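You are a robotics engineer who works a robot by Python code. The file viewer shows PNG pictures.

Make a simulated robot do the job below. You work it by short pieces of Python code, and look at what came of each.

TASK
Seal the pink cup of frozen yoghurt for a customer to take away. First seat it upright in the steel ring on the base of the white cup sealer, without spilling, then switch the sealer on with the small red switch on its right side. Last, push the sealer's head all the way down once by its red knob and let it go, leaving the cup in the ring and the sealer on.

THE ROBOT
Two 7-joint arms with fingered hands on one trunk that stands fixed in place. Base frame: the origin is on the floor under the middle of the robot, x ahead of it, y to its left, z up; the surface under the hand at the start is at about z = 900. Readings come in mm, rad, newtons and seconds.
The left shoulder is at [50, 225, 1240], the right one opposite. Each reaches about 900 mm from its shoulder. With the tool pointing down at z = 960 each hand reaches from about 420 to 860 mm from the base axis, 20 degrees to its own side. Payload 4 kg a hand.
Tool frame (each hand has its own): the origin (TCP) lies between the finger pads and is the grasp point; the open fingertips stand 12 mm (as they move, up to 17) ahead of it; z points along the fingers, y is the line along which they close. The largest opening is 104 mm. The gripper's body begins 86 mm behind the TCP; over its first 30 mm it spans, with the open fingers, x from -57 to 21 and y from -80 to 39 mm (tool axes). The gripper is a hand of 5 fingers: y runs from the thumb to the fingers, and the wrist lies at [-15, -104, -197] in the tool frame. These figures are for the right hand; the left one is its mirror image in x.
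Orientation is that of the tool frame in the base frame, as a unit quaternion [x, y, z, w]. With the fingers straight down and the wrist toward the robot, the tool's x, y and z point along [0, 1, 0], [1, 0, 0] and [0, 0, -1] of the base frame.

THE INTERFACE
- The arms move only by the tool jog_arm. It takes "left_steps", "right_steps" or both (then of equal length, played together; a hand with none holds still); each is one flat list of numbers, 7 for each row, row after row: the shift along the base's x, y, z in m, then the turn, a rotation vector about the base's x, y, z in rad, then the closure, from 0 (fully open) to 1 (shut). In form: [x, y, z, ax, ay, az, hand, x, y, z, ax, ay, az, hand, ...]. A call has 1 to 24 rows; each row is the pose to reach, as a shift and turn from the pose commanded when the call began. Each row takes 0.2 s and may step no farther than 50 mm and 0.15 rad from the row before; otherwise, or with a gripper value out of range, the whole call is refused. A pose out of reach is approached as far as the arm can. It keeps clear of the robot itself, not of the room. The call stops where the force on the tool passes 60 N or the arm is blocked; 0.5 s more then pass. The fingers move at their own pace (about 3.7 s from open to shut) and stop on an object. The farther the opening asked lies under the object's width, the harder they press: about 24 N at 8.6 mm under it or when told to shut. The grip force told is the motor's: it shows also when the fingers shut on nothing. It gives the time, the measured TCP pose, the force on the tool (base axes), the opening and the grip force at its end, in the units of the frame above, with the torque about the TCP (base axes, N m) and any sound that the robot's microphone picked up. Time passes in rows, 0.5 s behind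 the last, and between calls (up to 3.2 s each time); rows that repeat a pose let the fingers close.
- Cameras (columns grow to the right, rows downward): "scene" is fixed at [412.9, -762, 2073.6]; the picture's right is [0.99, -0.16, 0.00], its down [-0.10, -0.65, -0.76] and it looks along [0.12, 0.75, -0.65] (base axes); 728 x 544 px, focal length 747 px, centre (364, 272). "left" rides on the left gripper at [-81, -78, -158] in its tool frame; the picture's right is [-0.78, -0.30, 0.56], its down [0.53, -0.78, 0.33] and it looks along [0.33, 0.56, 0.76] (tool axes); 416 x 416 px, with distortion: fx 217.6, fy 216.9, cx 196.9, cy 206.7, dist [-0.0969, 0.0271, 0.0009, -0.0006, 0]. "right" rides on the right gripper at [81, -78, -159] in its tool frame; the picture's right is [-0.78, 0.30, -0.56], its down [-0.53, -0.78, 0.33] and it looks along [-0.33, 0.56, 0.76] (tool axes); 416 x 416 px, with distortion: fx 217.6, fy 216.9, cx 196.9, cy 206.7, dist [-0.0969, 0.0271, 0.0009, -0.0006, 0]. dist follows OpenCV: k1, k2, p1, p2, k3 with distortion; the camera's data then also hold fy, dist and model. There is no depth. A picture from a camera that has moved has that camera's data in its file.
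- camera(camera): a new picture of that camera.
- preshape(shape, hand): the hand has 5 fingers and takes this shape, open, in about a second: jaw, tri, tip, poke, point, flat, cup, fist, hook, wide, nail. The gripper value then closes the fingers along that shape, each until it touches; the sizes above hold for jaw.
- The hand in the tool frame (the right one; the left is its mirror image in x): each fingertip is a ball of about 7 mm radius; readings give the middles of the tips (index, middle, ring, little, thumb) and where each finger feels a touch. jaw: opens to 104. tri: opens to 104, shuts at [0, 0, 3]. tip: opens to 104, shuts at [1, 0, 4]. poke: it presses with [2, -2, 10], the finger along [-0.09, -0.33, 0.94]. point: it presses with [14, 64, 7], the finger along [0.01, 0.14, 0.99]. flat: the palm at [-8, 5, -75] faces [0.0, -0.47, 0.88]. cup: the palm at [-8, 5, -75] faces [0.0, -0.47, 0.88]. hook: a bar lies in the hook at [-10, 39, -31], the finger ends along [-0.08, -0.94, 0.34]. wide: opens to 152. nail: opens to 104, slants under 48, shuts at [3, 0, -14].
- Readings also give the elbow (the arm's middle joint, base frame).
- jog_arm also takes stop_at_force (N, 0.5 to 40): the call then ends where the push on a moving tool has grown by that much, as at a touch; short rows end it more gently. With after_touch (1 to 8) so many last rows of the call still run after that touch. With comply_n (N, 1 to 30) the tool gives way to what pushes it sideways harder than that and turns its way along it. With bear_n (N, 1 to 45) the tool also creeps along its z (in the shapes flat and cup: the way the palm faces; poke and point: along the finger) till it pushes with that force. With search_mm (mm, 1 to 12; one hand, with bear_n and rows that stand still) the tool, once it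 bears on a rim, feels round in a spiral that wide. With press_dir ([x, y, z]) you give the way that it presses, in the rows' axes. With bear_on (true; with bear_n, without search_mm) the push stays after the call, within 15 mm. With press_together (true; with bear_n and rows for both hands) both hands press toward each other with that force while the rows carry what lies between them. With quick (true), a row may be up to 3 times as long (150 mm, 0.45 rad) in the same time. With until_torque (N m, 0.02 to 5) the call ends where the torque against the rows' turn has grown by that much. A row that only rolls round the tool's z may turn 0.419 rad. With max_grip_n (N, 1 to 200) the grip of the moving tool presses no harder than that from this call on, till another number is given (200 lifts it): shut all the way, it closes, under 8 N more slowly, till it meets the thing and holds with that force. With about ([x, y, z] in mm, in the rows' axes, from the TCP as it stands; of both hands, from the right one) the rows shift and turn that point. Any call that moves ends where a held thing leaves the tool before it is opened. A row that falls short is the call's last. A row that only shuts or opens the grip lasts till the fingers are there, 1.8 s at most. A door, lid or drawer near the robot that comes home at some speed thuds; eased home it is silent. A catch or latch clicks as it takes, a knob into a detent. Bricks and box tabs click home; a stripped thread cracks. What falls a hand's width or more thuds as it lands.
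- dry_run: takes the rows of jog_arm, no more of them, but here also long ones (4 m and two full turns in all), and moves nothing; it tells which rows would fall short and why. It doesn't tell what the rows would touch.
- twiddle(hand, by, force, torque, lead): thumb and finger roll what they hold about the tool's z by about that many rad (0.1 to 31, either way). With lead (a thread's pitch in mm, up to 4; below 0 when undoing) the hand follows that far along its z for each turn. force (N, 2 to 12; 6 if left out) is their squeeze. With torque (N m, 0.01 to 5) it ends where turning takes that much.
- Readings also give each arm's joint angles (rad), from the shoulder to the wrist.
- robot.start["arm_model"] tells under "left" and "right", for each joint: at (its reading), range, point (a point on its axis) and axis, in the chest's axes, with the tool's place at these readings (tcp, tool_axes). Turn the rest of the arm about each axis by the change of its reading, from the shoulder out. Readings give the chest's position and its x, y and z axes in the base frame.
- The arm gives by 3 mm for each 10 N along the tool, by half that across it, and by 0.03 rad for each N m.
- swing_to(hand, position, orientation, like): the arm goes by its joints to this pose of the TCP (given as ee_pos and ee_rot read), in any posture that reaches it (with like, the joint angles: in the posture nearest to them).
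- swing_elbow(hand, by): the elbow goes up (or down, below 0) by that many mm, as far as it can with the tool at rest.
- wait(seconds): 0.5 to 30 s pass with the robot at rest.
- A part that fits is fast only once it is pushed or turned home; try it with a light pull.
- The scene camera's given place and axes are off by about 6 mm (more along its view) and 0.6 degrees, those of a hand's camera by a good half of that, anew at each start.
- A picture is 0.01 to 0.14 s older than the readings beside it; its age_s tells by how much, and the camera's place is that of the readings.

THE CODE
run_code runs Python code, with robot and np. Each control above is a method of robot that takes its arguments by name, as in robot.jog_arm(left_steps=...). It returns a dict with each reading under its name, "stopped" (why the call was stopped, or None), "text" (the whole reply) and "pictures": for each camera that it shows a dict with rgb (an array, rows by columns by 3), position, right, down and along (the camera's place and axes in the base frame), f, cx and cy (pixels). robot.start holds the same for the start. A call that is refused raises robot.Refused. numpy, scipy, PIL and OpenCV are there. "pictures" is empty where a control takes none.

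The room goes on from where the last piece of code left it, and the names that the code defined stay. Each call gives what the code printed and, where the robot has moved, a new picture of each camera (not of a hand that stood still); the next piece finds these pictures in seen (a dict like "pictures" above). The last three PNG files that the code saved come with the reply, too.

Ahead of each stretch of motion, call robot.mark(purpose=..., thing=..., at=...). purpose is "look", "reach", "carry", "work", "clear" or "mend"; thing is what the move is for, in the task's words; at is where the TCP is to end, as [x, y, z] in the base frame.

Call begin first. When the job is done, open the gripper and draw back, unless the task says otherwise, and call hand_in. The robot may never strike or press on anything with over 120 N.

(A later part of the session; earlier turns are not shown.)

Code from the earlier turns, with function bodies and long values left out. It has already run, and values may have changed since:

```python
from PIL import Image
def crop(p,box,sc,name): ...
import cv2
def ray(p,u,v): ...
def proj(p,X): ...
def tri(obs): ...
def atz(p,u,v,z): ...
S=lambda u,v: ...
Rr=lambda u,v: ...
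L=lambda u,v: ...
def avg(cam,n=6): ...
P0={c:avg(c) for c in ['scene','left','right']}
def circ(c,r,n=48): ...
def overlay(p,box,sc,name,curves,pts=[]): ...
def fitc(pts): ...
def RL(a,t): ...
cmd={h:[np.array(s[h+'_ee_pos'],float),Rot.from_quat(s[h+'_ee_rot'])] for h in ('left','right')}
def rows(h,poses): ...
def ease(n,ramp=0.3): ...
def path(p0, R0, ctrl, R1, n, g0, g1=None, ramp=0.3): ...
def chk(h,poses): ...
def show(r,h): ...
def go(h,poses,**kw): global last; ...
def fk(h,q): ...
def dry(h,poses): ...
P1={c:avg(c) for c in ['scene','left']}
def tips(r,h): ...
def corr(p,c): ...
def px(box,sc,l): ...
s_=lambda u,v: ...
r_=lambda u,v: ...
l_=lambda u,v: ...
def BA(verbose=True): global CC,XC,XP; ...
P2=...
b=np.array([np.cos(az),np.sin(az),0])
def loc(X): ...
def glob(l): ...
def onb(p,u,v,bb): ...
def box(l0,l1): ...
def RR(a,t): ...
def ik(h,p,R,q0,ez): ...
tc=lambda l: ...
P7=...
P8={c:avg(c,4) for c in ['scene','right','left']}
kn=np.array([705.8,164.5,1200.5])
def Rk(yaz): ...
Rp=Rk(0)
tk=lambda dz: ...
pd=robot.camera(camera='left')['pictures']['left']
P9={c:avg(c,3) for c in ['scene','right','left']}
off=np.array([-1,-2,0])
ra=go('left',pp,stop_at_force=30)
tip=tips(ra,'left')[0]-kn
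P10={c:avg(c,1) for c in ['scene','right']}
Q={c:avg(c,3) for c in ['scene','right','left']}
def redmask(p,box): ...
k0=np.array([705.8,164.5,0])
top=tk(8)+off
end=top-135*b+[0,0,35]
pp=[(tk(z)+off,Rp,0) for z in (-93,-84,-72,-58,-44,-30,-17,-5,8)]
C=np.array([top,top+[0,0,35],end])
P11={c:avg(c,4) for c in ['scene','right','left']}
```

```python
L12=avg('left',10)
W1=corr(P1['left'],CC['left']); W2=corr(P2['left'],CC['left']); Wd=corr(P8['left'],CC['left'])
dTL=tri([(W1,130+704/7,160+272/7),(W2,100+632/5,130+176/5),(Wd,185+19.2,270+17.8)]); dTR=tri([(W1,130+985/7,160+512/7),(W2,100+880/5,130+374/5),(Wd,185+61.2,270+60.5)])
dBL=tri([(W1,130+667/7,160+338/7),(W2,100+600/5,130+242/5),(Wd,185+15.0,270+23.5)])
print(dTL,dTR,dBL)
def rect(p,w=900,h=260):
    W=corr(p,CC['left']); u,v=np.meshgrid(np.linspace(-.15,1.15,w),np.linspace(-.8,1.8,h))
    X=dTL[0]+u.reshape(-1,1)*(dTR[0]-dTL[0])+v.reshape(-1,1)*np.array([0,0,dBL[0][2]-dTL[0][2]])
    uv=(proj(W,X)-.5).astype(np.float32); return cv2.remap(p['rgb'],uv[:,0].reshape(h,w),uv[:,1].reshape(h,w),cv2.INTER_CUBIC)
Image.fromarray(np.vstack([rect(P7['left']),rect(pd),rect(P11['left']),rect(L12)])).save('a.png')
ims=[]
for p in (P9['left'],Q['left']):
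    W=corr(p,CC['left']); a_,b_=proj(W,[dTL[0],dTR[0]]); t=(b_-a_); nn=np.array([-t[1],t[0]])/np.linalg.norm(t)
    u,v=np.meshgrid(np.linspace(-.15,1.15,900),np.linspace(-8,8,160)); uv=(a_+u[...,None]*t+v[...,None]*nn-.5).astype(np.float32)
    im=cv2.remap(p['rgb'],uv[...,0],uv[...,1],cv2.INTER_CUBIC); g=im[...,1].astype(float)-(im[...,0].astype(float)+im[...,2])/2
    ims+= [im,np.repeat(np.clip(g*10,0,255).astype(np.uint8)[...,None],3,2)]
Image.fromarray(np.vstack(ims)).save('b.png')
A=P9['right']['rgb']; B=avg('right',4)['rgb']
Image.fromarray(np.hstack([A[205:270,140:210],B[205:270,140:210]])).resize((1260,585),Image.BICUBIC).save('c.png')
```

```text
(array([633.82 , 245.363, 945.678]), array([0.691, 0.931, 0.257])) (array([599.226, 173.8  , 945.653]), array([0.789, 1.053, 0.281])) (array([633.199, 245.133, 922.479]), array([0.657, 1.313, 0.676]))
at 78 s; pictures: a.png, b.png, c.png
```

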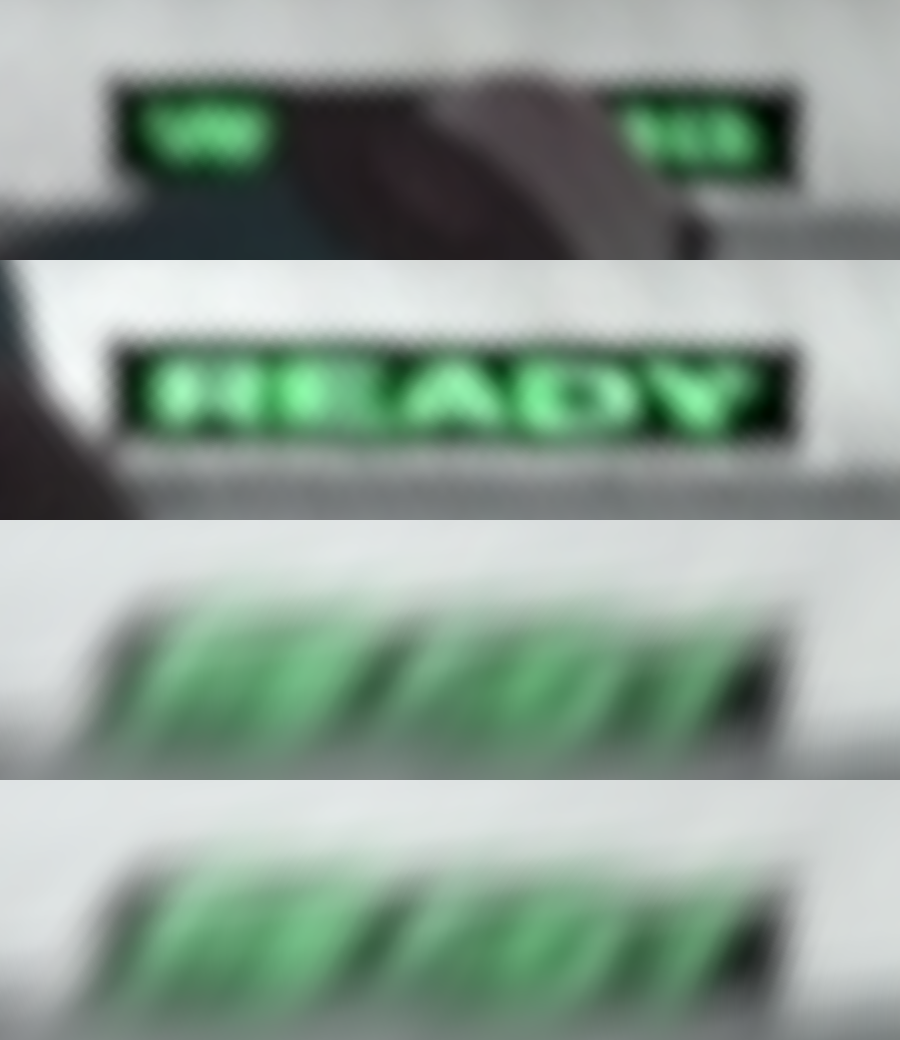

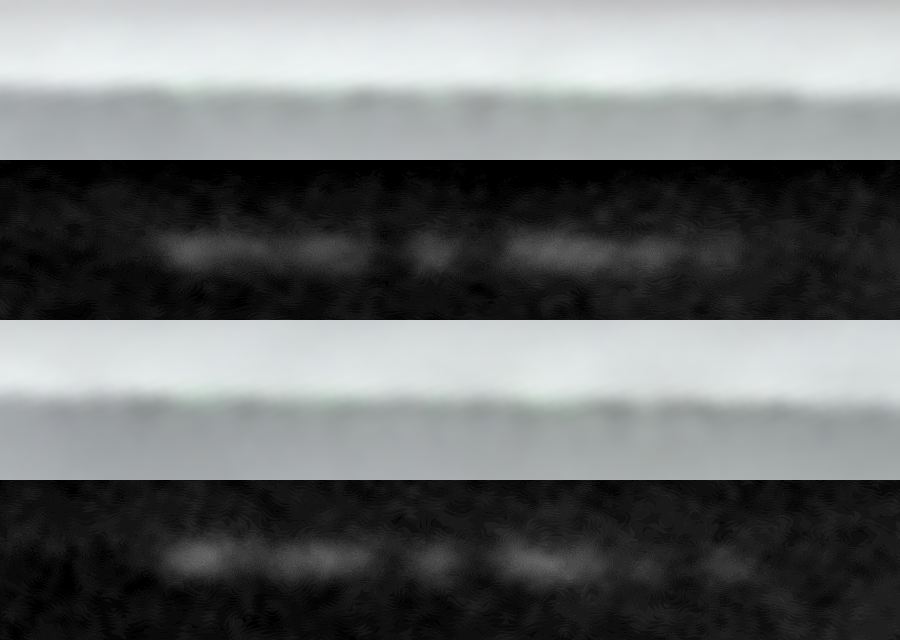

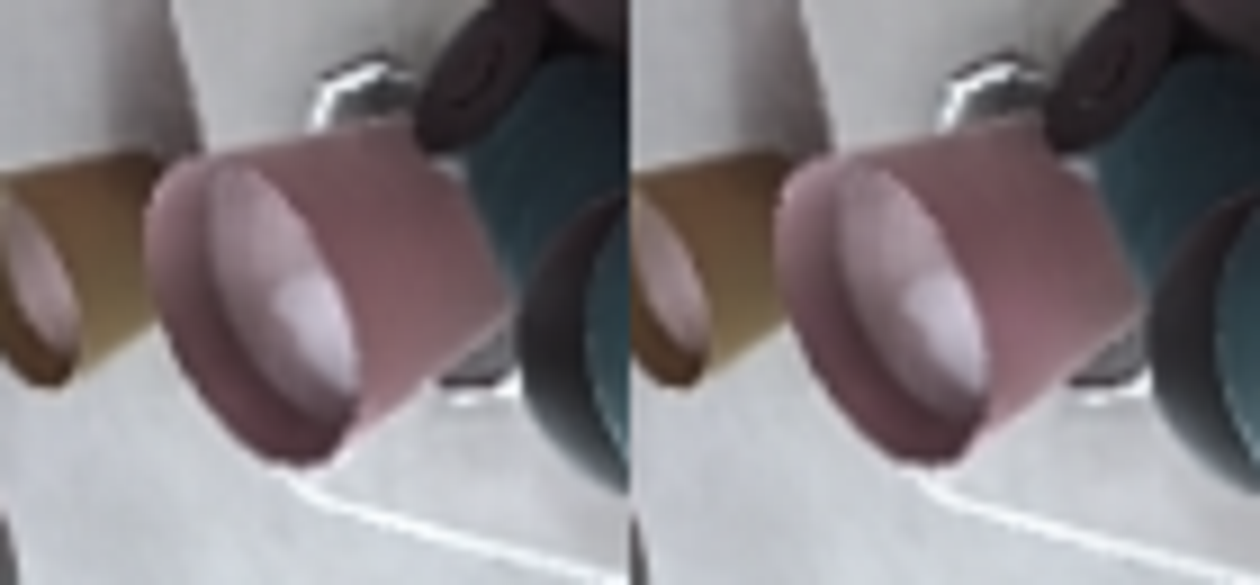

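```python
robot.mark(purpose='clear',thing="red knob of the sealer's head",at=[float(x) for x in cmd['left'][0]])
r=robot.preshape(shape='jaw',hand='left')
robot.mark(purpose='clear',thing='small red switch',at=[float(x) for x in cmd['right'][0]])
r=robot.preshape(shape='jaw',hand='right'); print(r['text'])
F={c:avg(c,4) for c in ['scene','left']}
Image.fromarray(np.hstack([P0['scene']['rgb'][220:544,260:600],F['scene']['rgb'][220:544,260:600]])).resize((1360,648),Image.BICUBIC).save('a.png')
crop(F['left'],(170,110,390,350),4,'c.png')
```

```text
time: 79.9
left_ee_pos: [581.0, 228.1, 1253.0]
left_ee_rot: [0.7, 0.701, 0.069, 0.121]
left_force: [-0.1, 0.1, 0.3]
left_torque: [-0.02, 0.02, -0.02]
left_grip_width: 97.9
left_grasp_force: 0.0
left_shape: jaw
left_fingertips: [[-5.9, 58.2, 3.2], [11.4, 59.6, 4.0], [26.8, 59.6, -0.1], [42.4, 56.3, -19.1], [-0.5, -59.9, 1.2]]
left_joint angles: [2.231, 0.99, -1.859, 1.944, 1.26, -1.121, 1.089]
left_elbow: [217.6, 503.9, 1361.0]
right_ee_pos: [667.6, -80.0, 1147.6]
right_ee_rot: [0.692, 0.199, 0.259, -0.644]
right_force: [0.2, -0.2, 0.9]
right_torque: [0.0, 0.02, -0.01]
right_grip_width: 94.9
right_grasp_force: 0.1
right_shape: jaw
right_fingertips: [[6.6, 59.0, 2.7], [-11.5, 51.5, 4.2], [-27.8, 55.0, 2.0], [-44.4, 47.2, -14.9], [1.5, -54.8, 2.8]]
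right_joint angles: [1.332, 0.78, -1.241, 1.51, -1.318, 0.747, -1.292]
right_elbow: [307.1, -459.1, 1183.5]
chest position: [1.5, 0.5, 1240.1]
chest axes: [[1.0, 0.0, 0.0], [0.0, 1.0, 0.0], [0.0, 0.0, 1.0]]
at 83 s; pictures: scene, right, left, a.png, c.png
```

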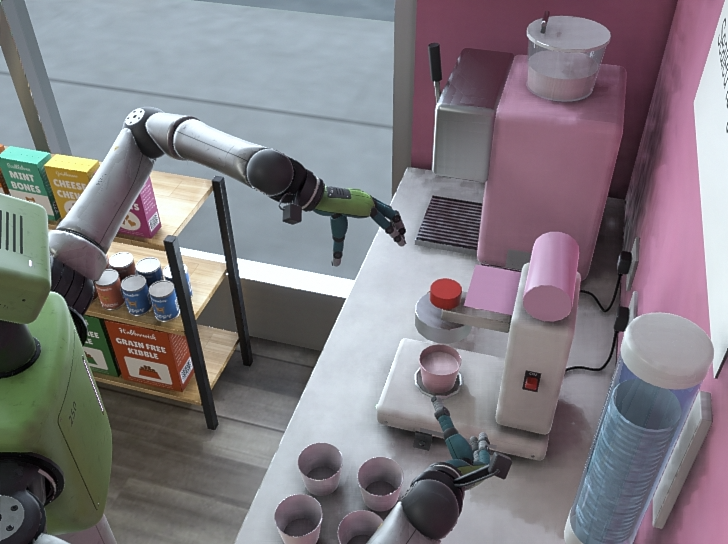

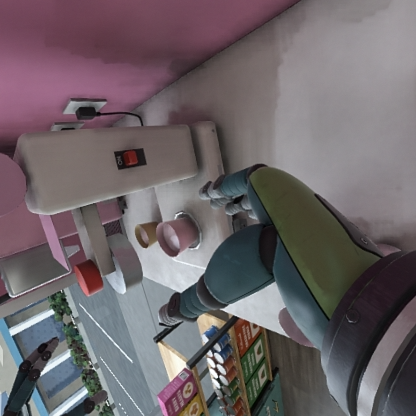

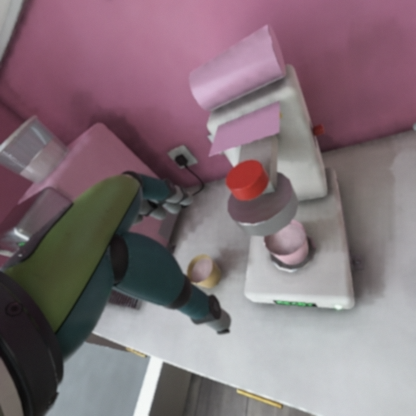

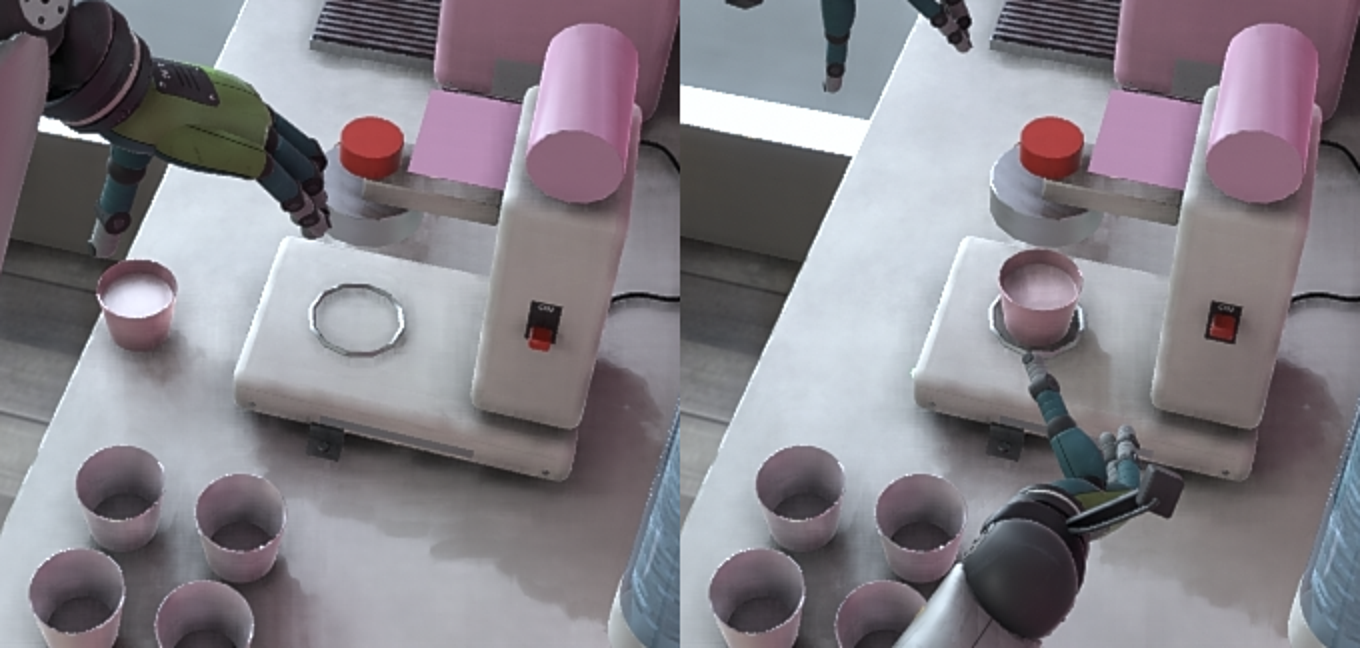

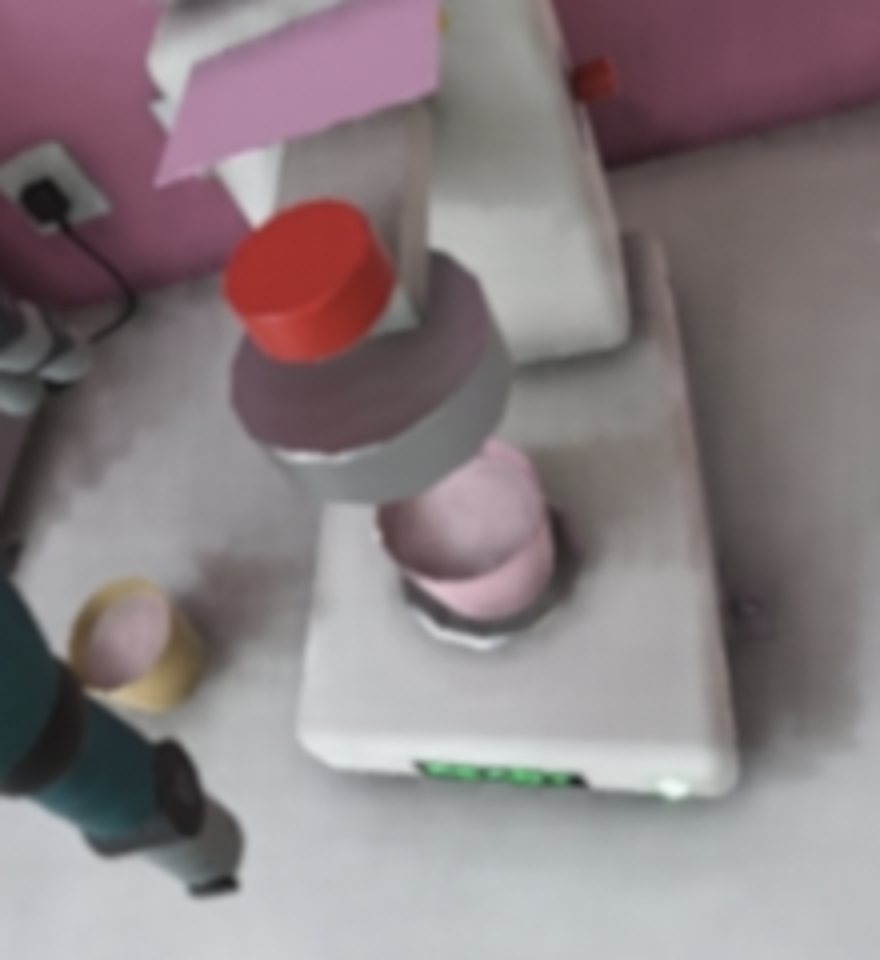

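Request:
hand_in()

```text
Handed in.
```

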